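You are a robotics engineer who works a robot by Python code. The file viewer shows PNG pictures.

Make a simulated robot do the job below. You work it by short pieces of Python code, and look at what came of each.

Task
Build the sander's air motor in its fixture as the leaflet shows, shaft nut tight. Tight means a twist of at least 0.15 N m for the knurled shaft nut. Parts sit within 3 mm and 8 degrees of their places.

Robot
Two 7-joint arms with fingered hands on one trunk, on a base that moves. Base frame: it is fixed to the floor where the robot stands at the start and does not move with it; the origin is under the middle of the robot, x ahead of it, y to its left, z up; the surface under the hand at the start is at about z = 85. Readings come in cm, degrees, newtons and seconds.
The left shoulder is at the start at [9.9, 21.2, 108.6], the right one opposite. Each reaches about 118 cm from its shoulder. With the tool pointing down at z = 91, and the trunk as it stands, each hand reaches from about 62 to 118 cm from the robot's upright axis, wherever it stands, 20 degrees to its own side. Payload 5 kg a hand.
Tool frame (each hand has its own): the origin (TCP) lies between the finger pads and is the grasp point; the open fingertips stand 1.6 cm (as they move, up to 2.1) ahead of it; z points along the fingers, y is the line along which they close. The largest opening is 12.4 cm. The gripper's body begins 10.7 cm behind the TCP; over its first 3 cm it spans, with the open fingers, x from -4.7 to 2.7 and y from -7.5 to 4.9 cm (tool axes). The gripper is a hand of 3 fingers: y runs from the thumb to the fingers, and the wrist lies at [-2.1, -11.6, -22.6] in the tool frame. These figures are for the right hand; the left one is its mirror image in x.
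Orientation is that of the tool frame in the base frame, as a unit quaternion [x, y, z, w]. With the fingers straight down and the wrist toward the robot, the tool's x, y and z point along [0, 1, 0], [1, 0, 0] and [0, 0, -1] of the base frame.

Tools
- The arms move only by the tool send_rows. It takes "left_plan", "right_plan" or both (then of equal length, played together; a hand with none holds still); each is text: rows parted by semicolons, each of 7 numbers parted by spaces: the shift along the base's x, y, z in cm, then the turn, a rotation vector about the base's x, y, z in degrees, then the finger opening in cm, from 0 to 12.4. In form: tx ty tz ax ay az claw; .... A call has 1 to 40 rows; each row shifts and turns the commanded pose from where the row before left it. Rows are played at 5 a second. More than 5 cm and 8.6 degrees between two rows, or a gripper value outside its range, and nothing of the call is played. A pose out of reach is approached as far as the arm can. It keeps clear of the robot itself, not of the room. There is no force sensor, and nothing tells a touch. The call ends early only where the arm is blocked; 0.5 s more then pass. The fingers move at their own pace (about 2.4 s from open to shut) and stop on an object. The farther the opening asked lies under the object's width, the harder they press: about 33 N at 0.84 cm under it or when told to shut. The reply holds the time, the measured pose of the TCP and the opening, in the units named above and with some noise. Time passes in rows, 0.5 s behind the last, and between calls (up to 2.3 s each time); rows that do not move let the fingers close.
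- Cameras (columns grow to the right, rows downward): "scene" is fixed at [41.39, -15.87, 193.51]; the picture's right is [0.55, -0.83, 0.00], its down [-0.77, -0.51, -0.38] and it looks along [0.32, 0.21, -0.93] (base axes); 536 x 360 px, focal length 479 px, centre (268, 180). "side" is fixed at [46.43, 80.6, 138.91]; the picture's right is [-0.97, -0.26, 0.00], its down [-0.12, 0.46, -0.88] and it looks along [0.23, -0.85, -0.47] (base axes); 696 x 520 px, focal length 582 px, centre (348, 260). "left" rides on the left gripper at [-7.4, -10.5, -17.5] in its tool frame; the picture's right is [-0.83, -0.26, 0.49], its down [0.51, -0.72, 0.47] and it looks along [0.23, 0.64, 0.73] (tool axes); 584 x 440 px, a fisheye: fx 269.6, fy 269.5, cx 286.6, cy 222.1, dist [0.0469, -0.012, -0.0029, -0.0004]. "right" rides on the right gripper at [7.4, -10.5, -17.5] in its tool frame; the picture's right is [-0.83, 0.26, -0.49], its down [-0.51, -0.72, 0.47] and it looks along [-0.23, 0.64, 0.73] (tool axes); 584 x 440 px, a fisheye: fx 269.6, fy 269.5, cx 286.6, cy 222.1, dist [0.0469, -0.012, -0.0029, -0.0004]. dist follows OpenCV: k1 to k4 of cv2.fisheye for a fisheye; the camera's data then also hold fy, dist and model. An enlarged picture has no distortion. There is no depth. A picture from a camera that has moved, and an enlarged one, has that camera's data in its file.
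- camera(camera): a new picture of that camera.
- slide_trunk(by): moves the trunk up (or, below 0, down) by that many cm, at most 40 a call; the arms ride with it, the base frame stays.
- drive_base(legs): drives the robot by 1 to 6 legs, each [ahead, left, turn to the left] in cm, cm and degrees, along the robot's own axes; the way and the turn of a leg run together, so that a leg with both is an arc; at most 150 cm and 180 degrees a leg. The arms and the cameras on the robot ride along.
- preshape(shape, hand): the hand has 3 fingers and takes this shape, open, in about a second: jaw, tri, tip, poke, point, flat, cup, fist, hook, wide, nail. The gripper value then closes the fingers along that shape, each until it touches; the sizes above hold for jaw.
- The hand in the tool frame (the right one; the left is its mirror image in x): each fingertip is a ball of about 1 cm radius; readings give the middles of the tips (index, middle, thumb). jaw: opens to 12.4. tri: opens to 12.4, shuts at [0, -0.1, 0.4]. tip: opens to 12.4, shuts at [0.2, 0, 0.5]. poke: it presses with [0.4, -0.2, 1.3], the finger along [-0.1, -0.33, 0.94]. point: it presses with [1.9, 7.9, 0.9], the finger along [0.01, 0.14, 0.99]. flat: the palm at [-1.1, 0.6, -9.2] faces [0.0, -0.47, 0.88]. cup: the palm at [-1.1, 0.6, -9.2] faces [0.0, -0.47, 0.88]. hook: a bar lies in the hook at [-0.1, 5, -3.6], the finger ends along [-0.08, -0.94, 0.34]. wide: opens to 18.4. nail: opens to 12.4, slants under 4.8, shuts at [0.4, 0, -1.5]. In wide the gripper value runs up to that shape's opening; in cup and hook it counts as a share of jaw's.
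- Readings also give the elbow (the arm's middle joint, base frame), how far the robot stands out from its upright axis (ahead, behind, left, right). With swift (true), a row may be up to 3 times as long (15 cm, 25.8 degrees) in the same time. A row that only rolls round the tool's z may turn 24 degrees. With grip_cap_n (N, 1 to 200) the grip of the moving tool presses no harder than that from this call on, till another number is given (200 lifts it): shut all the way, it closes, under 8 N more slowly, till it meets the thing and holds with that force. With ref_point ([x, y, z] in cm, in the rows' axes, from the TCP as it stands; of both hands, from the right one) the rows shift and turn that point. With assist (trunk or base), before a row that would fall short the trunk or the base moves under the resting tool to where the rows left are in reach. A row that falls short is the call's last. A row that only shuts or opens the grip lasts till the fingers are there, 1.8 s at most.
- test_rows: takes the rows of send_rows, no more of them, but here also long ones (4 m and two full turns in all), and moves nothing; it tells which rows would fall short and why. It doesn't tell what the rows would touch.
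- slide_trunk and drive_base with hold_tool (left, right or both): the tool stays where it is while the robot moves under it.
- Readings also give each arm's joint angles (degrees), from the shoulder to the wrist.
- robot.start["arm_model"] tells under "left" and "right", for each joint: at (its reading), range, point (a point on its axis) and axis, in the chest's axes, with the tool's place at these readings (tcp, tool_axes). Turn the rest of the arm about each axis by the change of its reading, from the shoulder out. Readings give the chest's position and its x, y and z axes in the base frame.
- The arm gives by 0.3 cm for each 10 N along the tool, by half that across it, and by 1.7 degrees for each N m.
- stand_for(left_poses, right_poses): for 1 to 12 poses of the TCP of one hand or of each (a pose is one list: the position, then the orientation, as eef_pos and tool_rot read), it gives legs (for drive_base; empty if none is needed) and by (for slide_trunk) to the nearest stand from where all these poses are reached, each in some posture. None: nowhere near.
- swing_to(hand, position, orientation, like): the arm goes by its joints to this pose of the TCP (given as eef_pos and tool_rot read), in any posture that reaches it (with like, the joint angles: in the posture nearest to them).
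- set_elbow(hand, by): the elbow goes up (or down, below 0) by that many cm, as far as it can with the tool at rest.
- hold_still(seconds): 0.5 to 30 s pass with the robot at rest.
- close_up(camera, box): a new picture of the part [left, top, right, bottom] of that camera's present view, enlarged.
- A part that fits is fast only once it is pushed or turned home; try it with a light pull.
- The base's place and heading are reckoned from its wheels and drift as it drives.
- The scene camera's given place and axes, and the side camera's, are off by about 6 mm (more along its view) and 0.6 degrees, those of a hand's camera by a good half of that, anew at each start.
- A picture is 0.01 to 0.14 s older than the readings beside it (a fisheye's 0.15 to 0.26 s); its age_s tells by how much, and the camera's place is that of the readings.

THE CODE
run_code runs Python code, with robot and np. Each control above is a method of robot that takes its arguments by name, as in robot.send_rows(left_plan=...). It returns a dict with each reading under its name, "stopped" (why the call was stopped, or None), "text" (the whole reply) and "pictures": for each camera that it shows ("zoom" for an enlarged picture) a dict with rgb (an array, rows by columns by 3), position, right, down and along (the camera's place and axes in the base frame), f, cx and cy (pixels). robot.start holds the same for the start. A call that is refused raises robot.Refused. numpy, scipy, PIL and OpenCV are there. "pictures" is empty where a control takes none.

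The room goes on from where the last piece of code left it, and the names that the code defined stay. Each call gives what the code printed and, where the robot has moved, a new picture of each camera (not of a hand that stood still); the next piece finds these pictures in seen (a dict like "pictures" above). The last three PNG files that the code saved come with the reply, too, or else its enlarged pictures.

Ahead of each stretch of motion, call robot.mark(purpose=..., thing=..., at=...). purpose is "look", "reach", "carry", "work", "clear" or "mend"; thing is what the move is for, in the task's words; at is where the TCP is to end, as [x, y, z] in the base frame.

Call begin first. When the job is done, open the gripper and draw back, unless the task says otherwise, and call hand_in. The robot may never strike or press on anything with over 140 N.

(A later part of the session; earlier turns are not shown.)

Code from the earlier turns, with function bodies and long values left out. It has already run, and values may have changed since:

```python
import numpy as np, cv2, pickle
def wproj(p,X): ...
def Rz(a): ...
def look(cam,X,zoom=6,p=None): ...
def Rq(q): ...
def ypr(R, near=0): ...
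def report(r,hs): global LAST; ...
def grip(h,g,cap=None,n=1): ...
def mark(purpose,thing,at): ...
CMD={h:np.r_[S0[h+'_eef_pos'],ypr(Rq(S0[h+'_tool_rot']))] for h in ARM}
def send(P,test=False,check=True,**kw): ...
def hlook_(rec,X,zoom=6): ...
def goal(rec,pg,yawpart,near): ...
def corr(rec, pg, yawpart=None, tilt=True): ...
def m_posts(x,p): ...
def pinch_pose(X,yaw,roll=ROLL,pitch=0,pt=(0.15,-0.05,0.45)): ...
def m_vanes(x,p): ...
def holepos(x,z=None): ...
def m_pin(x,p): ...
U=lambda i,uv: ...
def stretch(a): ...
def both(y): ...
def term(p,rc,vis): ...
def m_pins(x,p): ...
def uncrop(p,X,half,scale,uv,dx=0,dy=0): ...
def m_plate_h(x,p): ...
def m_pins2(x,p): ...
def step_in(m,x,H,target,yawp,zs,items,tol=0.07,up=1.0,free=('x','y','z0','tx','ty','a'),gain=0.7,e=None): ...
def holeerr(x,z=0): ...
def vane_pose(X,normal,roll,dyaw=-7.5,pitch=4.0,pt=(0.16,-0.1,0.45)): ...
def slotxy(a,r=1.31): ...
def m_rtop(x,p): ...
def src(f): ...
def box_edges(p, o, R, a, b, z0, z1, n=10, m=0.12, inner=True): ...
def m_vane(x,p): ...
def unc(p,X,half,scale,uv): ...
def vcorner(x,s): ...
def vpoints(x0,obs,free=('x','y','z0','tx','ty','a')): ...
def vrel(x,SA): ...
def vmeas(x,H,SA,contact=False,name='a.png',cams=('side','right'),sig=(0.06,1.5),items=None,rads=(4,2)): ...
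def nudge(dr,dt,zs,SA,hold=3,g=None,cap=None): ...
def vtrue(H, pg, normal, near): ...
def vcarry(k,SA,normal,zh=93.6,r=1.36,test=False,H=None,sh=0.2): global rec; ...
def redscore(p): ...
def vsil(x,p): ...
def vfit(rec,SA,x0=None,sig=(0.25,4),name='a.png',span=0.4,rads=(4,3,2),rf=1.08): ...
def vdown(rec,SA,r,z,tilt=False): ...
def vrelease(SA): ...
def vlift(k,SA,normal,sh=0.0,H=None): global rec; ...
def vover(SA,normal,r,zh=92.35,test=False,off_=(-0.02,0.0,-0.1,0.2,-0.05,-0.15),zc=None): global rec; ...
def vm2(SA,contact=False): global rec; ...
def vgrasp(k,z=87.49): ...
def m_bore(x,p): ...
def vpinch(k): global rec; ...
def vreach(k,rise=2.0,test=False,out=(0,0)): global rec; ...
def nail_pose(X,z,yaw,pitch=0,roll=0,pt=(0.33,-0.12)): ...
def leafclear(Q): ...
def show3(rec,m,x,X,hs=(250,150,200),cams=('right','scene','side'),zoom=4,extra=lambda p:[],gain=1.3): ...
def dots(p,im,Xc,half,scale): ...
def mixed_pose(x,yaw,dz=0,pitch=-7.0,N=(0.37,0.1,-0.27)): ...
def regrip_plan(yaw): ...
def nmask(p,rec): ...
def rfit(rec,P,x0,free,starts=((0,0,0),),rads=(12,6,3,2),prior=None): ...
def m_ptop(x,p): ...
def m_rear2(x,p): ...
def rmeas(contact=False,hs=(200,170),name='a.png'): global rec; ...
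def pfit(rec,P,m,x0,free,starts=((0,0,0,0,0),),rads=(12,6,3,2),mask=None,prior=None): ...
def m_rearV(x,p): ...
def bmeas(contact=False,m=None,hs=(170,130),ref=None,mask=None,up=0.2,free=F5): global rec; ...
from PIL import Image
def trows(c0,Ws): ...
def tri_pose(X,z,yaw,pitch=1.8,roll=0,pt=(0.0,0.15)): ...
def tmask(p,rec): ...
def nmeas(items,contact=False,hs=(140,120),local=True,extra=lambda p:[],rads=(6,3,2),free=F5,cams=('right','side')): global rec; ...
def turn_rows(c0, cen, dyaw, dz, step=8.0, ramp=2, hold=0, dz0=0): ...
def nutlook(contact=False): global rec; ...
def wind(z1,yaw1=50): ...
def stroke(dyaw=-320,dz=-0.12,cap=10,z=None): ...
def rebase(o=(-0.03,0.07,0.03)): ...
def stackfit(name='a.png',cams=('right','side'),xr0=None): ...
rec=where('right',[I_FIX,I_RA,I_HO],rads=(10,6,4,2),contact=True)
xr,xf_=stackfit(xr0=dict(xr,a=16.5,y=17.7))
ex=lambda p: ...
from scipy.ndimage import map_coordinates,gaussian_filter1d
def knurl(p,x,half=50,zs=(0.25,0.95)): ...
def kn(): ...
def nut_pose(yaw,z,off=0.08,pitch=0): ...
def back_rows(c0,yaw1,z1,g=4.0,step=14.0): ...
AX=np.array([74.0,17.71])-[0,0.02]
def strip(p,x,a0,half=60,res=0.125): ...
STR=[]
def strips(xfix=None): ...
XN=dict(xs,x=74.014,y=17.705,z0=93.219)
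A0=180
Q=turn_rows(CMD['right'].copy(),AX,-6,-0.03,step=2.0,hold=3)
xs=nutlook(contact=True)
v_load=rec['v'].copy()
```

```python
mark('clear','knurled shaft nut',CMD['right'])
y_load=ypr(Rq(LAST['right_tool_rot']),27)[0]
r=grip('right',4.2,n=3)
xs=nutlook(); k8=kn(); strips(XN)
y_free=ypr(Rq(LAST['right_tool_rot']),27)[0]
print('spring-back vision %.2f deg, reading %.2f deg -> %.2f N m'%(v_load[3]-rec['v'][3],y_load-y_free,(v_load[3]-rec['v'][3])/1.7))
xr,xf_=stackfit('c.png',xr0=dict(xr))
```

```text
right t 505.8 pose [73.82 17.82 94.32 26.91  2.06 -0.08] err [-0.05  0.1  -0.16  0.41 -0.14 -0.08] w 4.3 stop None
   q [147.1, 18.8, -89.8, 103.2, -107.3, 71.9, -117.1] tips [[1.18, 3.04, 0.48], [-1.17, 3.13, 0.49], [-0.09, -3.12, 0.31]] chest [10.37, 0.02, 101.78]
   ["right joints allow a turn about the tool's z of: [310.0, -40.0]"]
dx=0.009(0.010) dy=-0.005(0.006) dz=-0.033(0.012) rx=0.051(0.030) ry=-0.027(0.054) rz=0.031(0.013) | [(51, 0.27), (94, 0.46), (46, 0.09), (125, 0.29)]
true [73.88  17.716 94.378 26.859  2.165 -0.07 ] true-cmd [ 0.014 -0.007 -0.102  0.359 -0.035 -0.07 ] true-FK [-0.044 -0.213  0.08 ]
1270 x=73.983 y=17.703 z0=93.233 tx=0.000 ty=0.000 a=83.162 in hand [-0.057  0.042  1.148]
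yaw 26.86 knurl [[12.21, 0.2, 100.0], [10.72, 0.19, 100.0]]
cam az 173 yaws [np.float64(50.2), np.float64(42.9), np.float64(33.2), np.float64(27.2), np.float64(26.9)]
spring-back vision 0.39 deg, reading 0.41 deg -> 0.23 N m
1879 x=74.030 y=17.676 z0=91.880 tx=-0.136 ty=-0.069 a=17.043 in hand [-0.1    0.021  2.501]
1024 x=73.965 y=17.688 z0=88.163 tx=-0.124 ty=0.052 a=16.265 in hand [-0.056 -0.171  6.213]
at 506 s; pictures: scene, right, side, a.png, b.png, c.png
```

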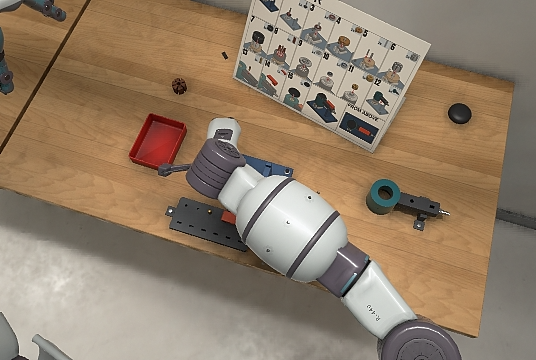

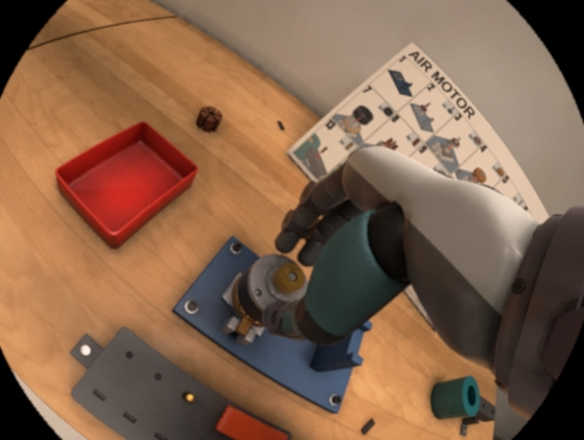

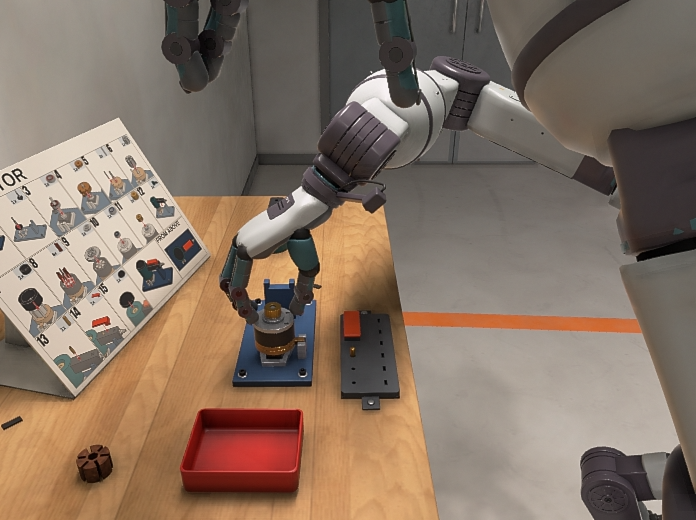

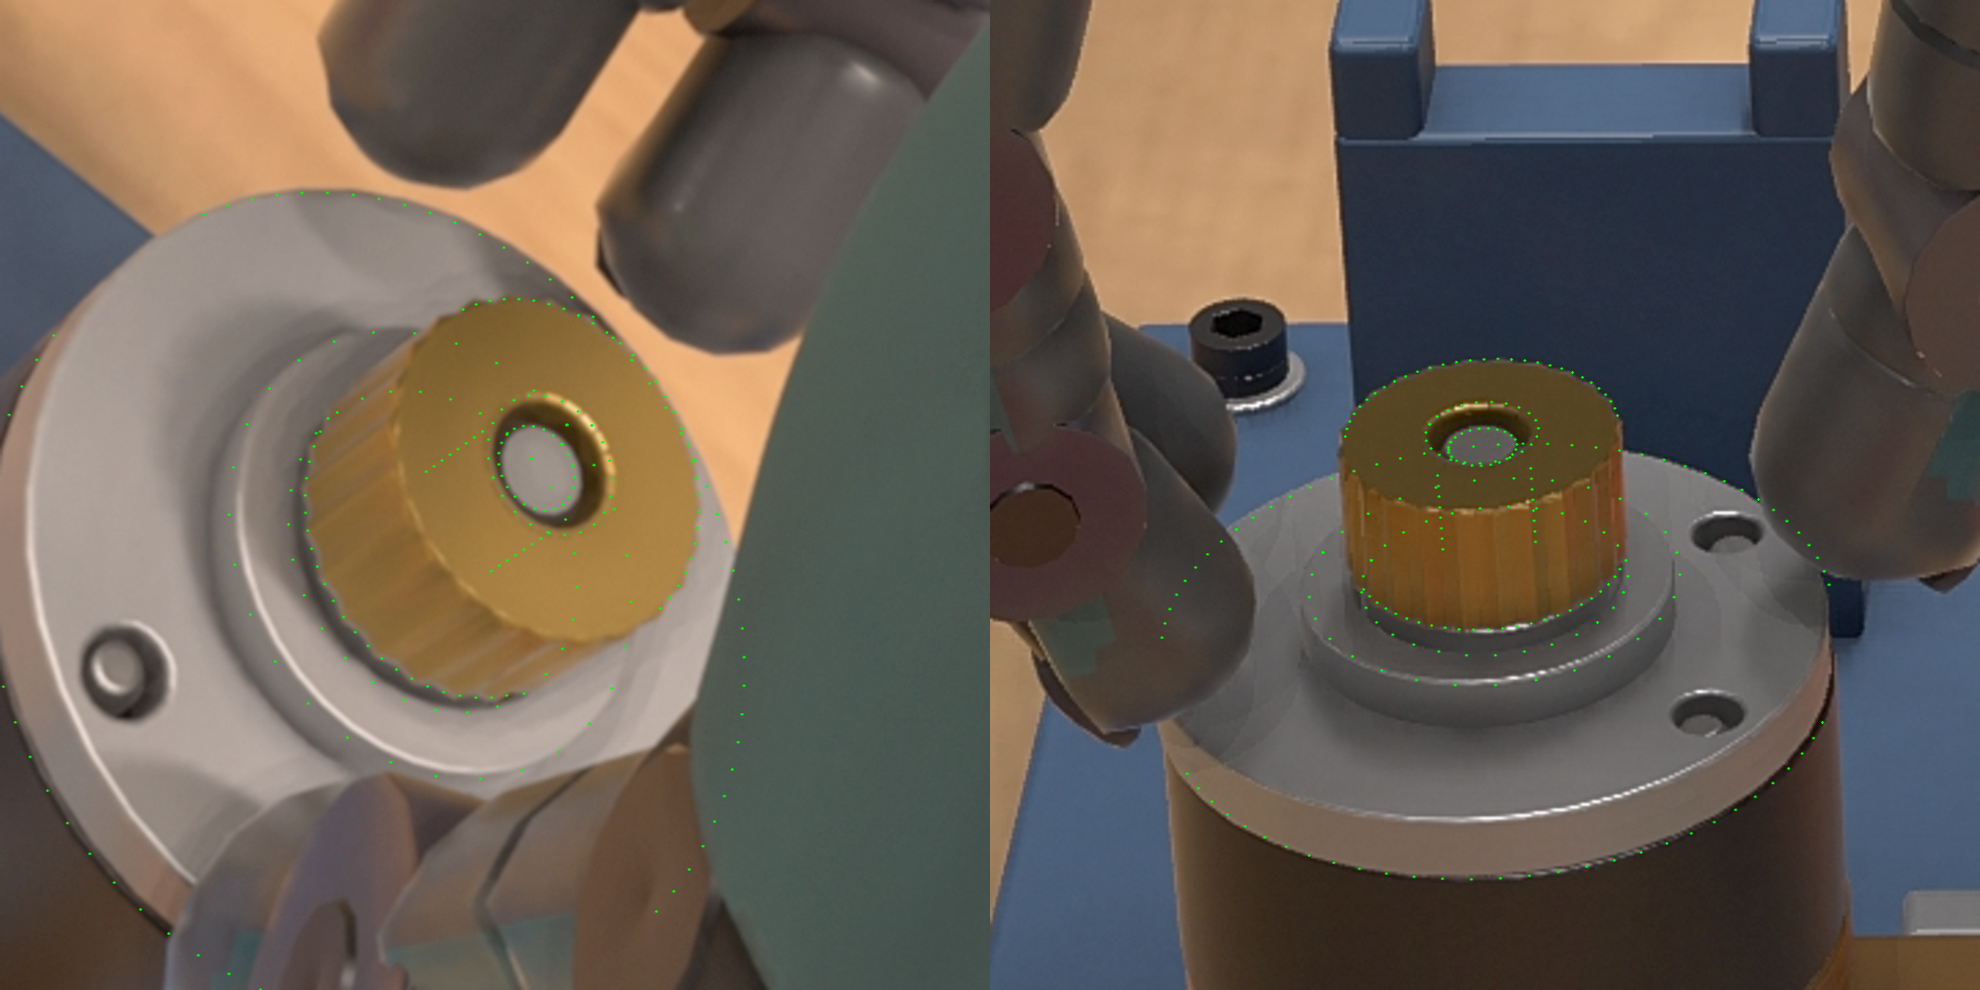

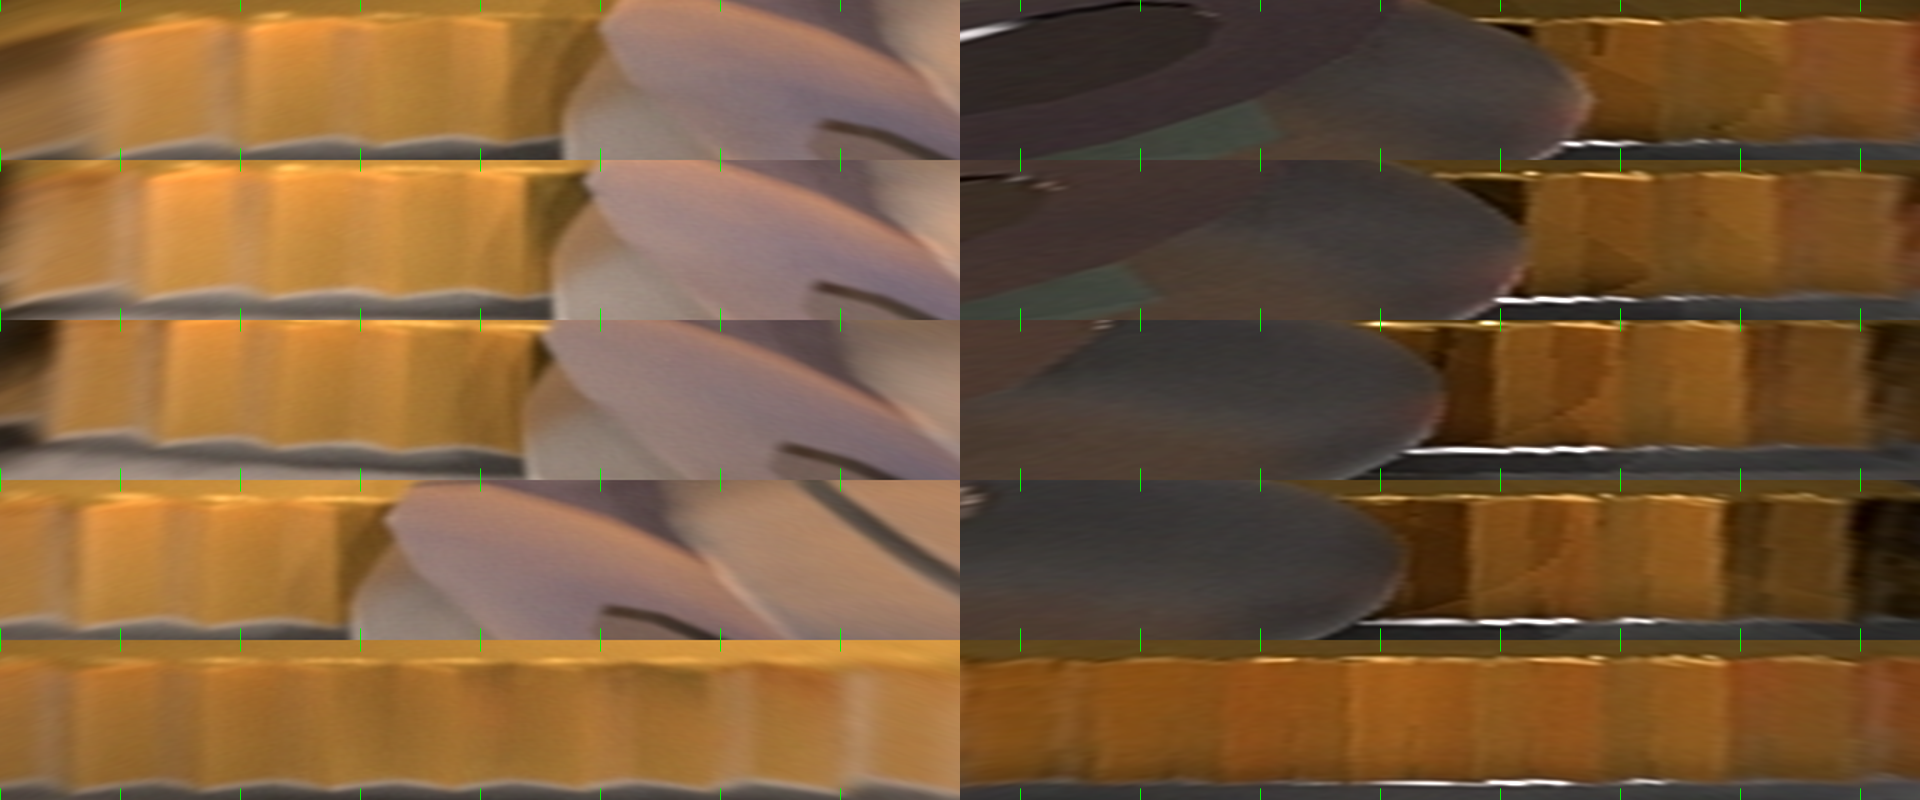

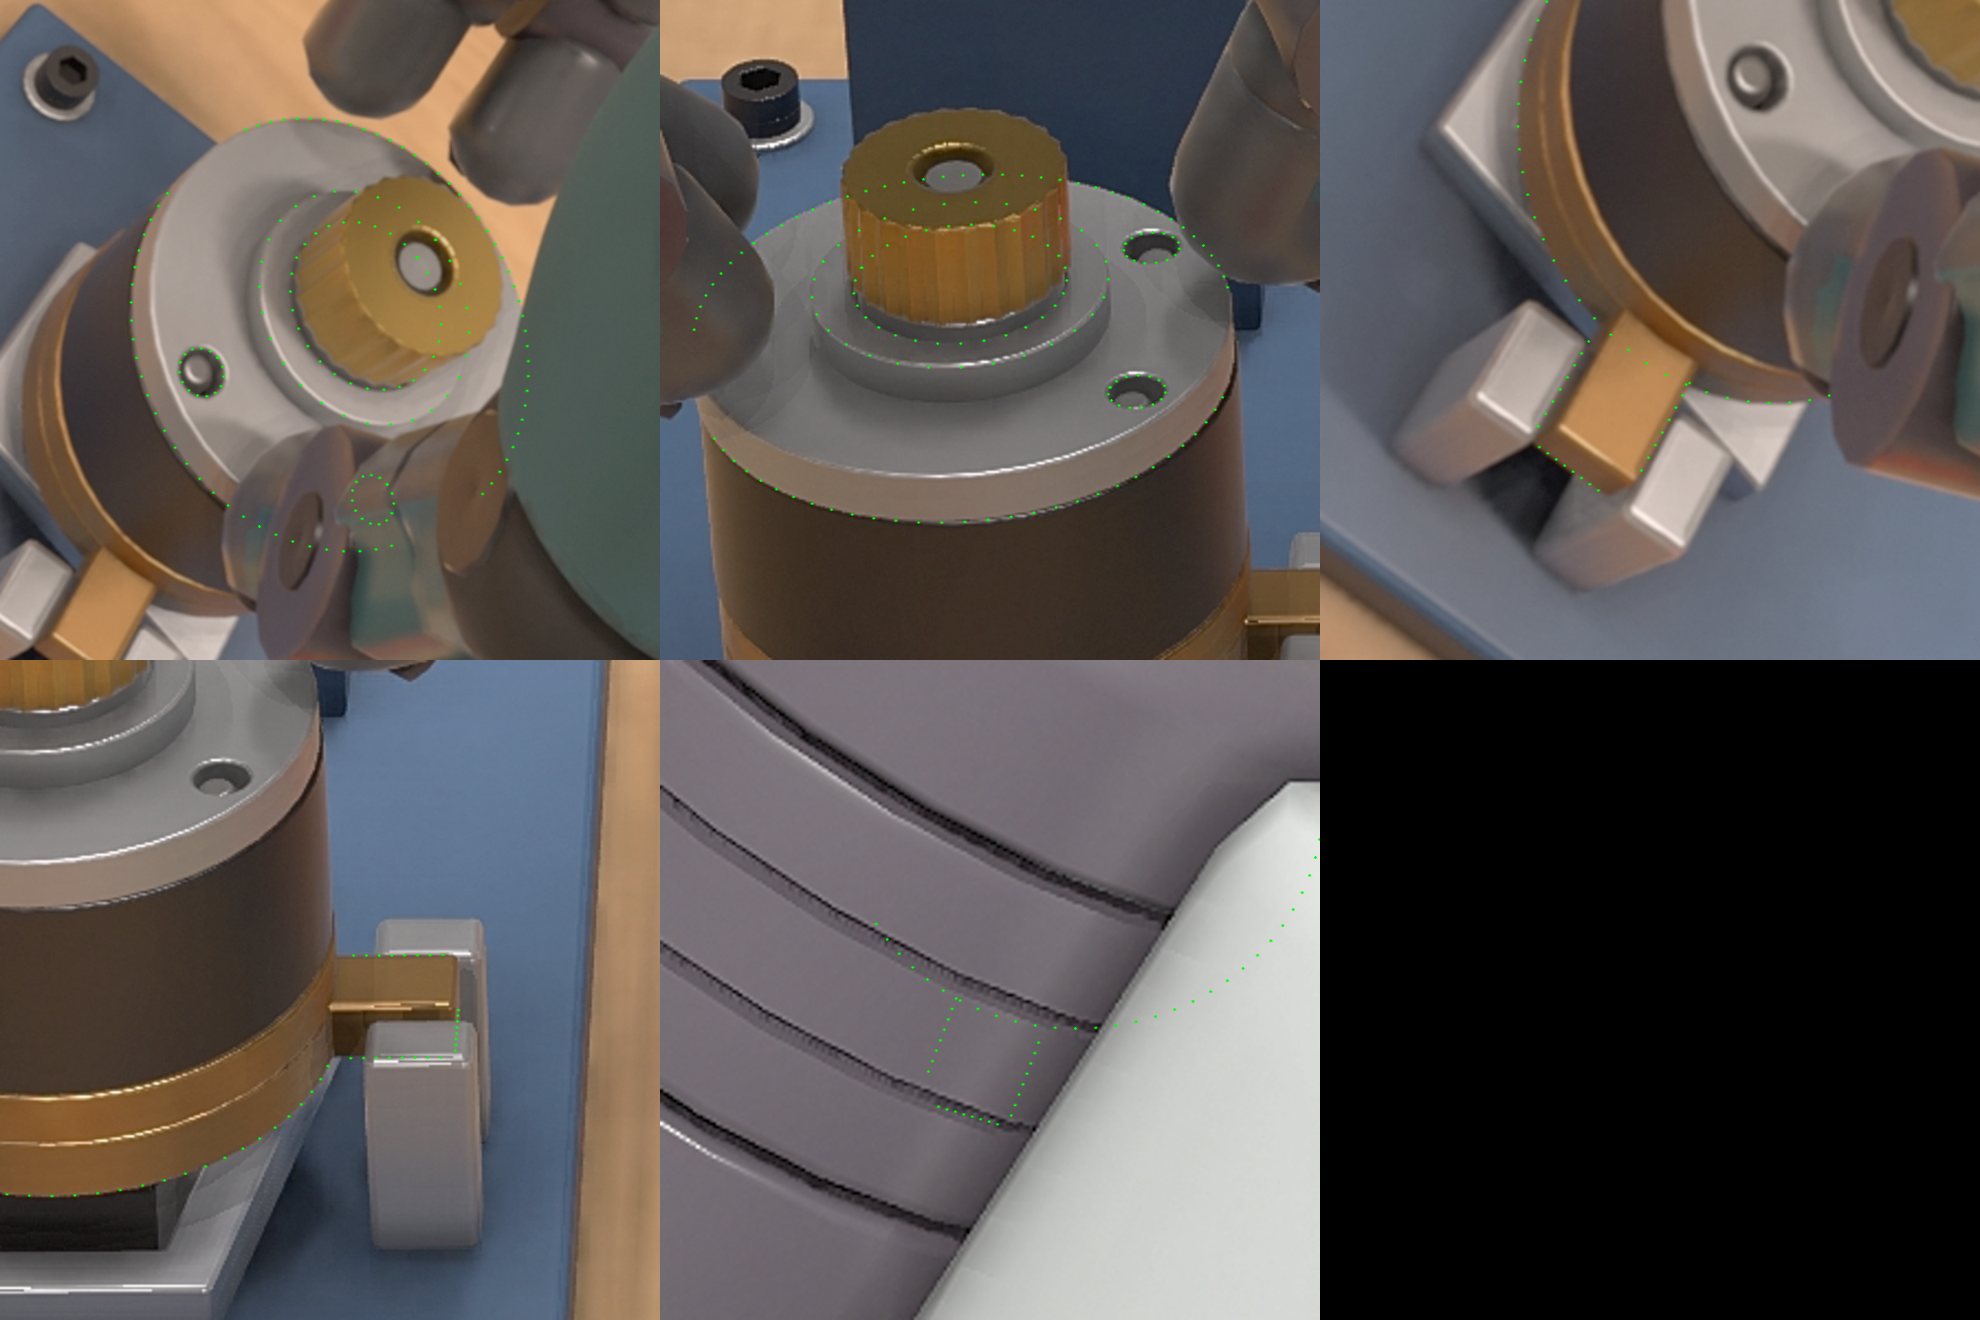

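```python
xrS2=dict(xr); rebase((0,0.0,-0.03)); AX=np.array([73.985,17.71])
c=nut_pose(26.5,94.53,0.04,2.2)
mark('work','knurled shaft nut',nut_pose(2,94.5))
r=send({'right':(np.array([c,c,c,c]),np.array([2.7,2.7,2.7,0]))},grip_cap_n=33)
Q=turn_rows(CMD['right'].copy(),AX,-22,-0.06,step=3.0,hold=3)
u=np.minimum(1,np.arange(1,len(Q)+1)/8)[:,None]; Q[:,:2]+=u*(Rz(10)@[-0.02,0.08,0])[:2]
r=send({'right':(Q,np.zeros(len(Q)))})
rec['x']['z0']=93.22; xs=nutlook(contact=True); k9=kn(); A0=165; XN=dict(XN,x=73.985,y=17.705); STR.append(STR[-1]); strips(XN); v_load=rec['v'].copy()
```

```text
right t 507.9 pose [73.9  17.98 94.49 27.07  2.06 -0.08] err [-0.05  0.29 -0.04  0.57 -0.14 -0.08] w 1.53 stop None
   q [147.2, 18.7, -89.7, 103.0, -107.2, 71.9, -117.4] tips [[1.17, 1.53, 0.39], [-1.38, 1.52, 0.4], [0.01, -1.8, 0.32]] chest [10.36, 0.02, 101.78]
   ["right joints allow a turn about the tool's z of: [310.0, -40.0]"]
right t 510.6 pose [73.97 17.9  94.45  5.19  2.19 -0.02] err [ 0.06  0.12 -0.02  0.69 -0.01 -0.02] w 1.24 stop None
   q [149.8, 14.0, -91.9, 102.1, -109.9, 84.3, -95.2] tips [[1.19, 1.32, 0.43], [-1.46, 1.51, 0.51], [-0.41, -1.77, 0.2]] chest [10.35, 0.02, 101.78]
   ["right joints allow a turn about the tool's z of: [290.0, -60.0]"]
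dx=0.008(0.016) dy=0.024(0.010) dz=-0.008(0.023) rx=-0.021(0.063) ry=-0.024(0.094) rz=-0.014(0.050) | [(23, 0.45), (44, 0.24), (6, 0.12)]
true [73.893 17.832 94.542  5.136  2.305  0.026] true-cmd [-0.019  0.05   0.072  0.636  0.105  0.026] true-FK [-0.036 -0.189  0.072]
661 x=74.063 y=17.694 z0=93.264 tx=0.000 ty=0.000 a=83.162 in hand [-0.153  0.105  1.283]
yaw 5.14 knurl [[10.14, 0.28, 67.5], [10.02, 0.19, 45.5]]
cam az 151 yaws [np.float64(50.2), np.float64(42.9), np.float64(33.2), np.float64(27.2), np.float64(26.9), np.float64(26.9), np.float64(5.1)]
at 511 s; pictures: scene, right, side, a.png, b.png
```

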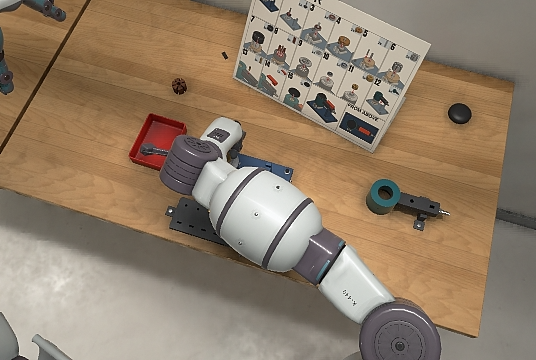

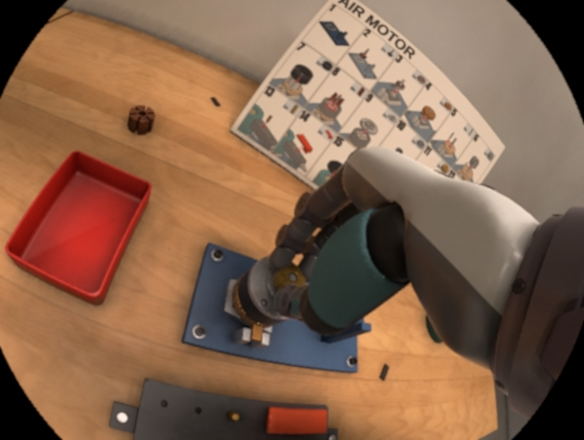

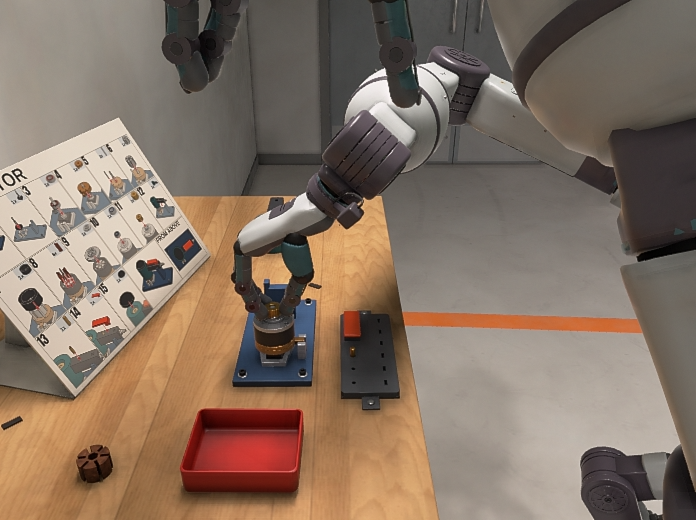

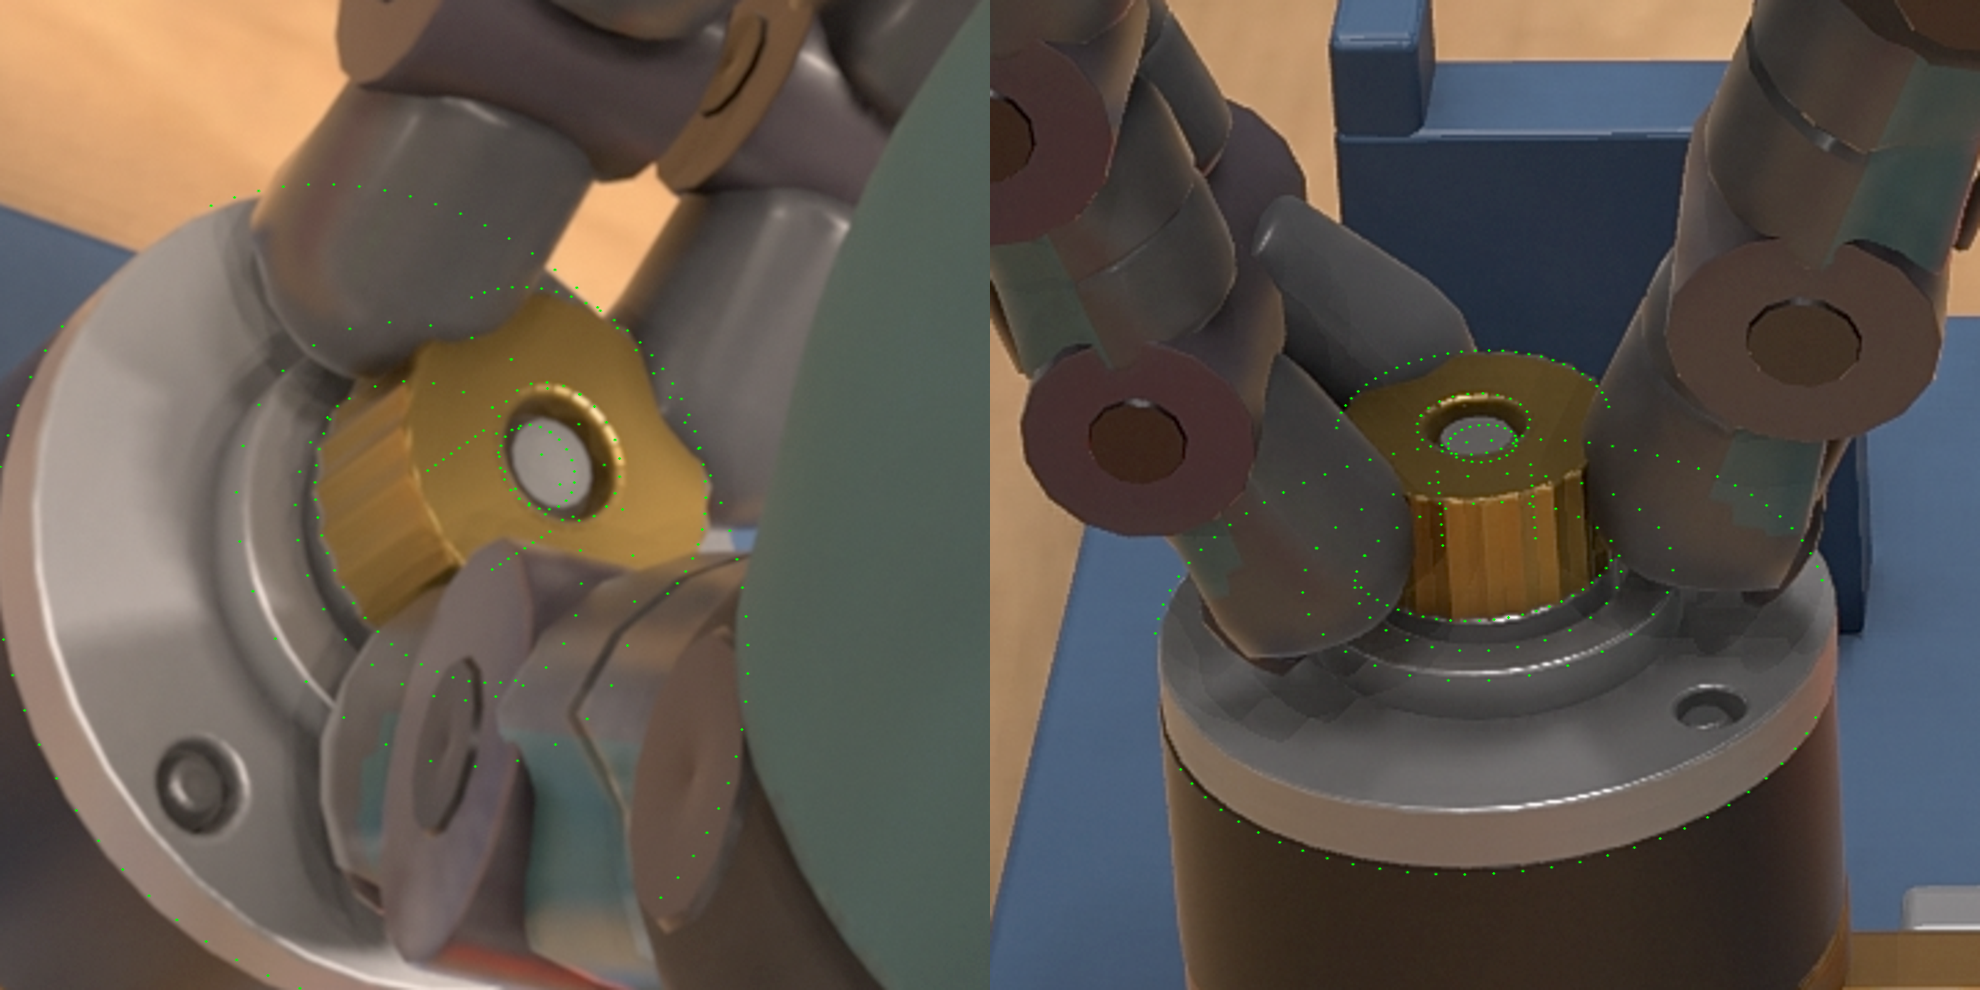

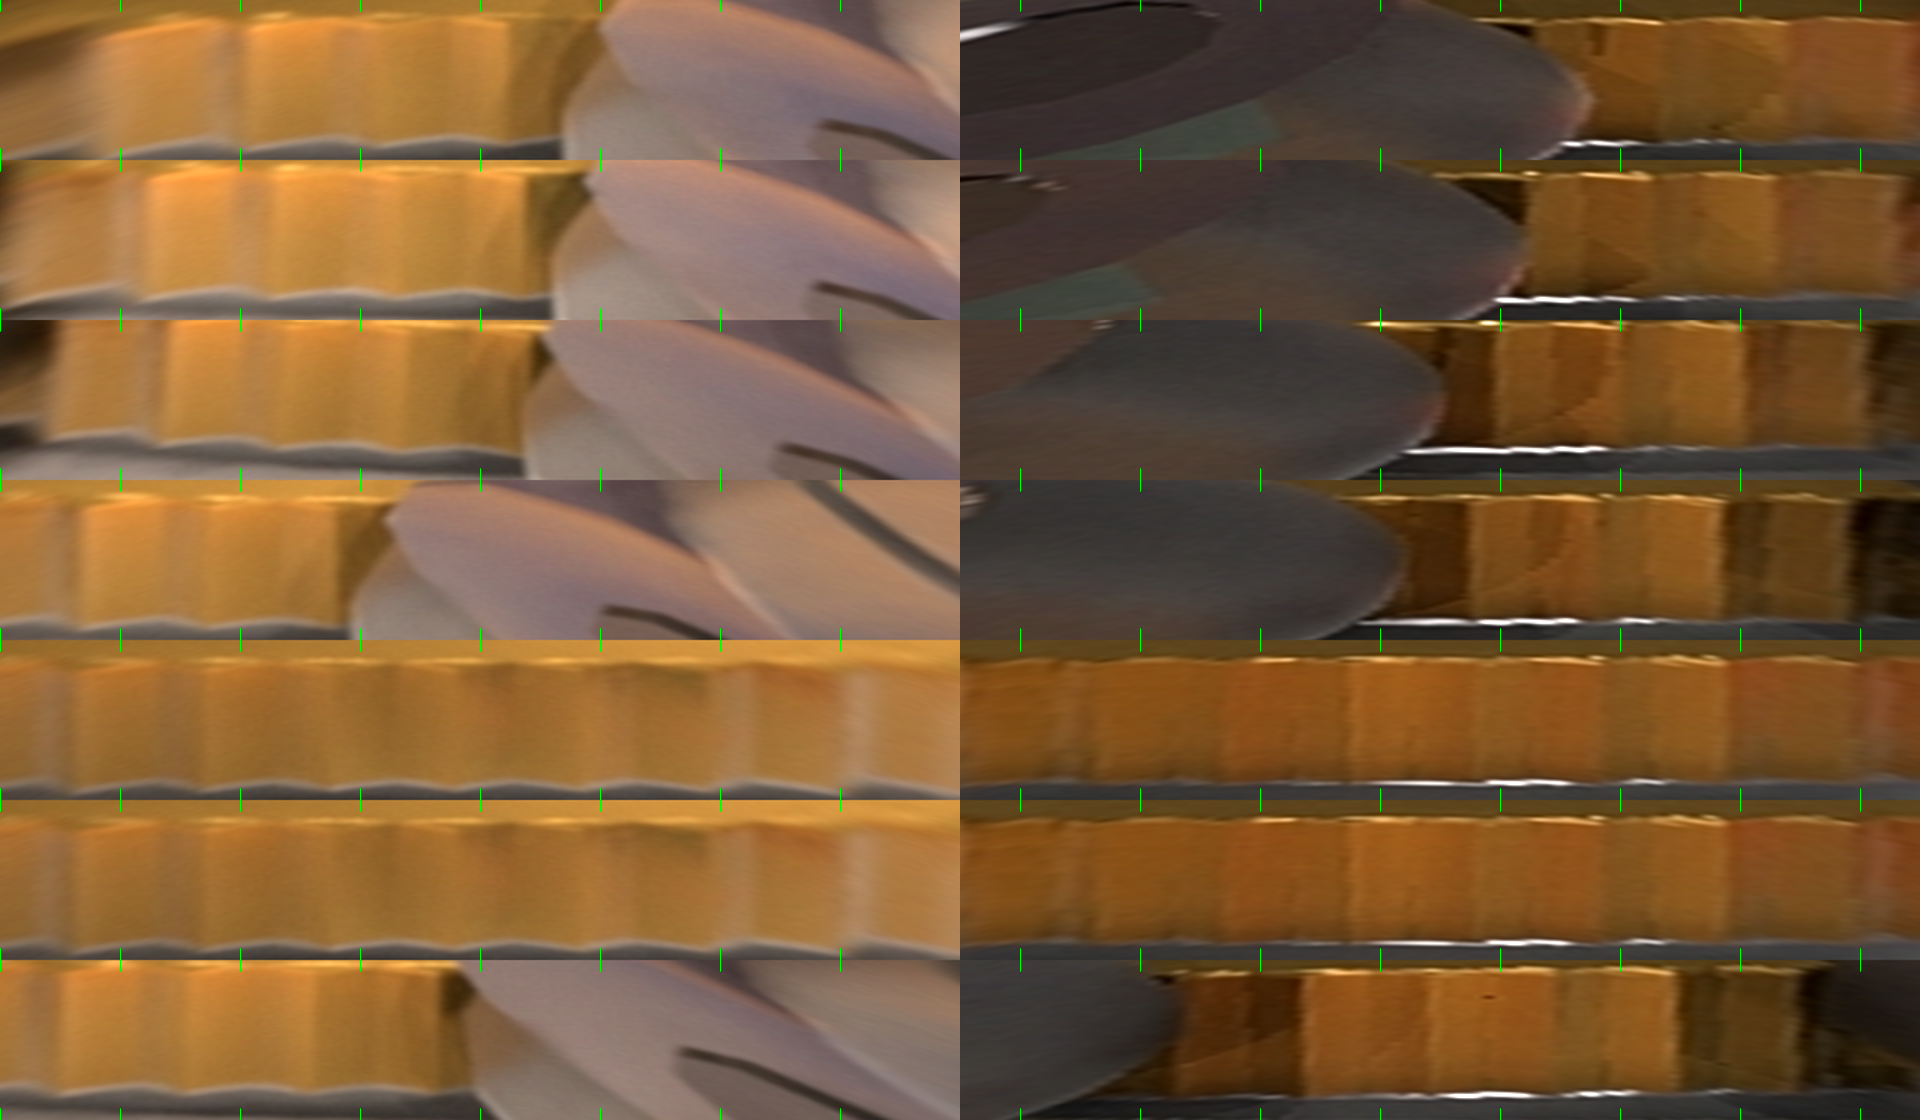

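```python
mark('clear','knurled shaft nut',CMD['right'])
y_load=ypr(Rq(LAST['right_tool_rot']),5)[0]
r=grip('right',4.4,n=3)
rec['x']['z0']=93.22; xs=nutlook(); k10=kn()
y_free=ypr(Rq(LAST['right_tool_rot']),5)[0]
print('spring-back vision %.2f deg, reading %.2f deg -> %.2f N m'%(v_load[3]-rec['v'][3],y_load-y_free,(v_load[3]-rec['v'][3])/1.7))
xr,xf_=stackfit('c.png',xr0=dict(xr))
```

```text
right t 512.6 pose [74.01 17.88 94.46  4.62  2.2   0.15] err [ 0.1   0.1  -0.01  0.12 -0.    0.15] w 4.35 stop None
   q [149.9, 13.9, -92.0, 101.9, -109.8, 84.5, -94.8] tips [[1.2, 3.27, 0.56], [-1.32, 3.1, 0.5], [0.06, -3.31, 0.43]] chest [10.37, 0.02, 101.78]
   ["right joints allow a turn about the tool's z of: [290.0, -60.0]"]
dx=-0.017(0.014) dy=0.017(0.010) dz=0.064(0.022) rx=-0.013(0.060) ry=-0.018(0.094) rz=-0.010(0.060) | [(25, 0.52), (45, 0.34), (5, 0.06)]
true [73.935 17.806 94.553  4.663  2.249  0.045] true-cmd [0.023 0.024 0.083 0.163 0.049 0.045] true-FK [-0.113 -0.181  0.061]
1116 x=73.969 y=17.728 z0=93.245 tx=0.000 ty=0.000 a=83.162 in hand [-0.082 -0.023  1.309]
yaw 4.66 knurl [[8.85, 0.19, 100.0], [9.04, 0.12, 100.0]]
spring-back vision 0.47 deg, reading 0.57 deg -> 0.28 N m
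1895 x=73.923 y=17.707 z0=91.899 tx=-0.136 ty=-0.069 a=15.804 in hand [-0.1   -0.124  2.652]
881 x=73.945 y=17.685 z0=88.153 tx=-0.124 ty=0.052 a=16.213 in hand [-0.126 -0.251  6.396]
at 513 s; pictures: scene, right, side, a.png, c.png
```

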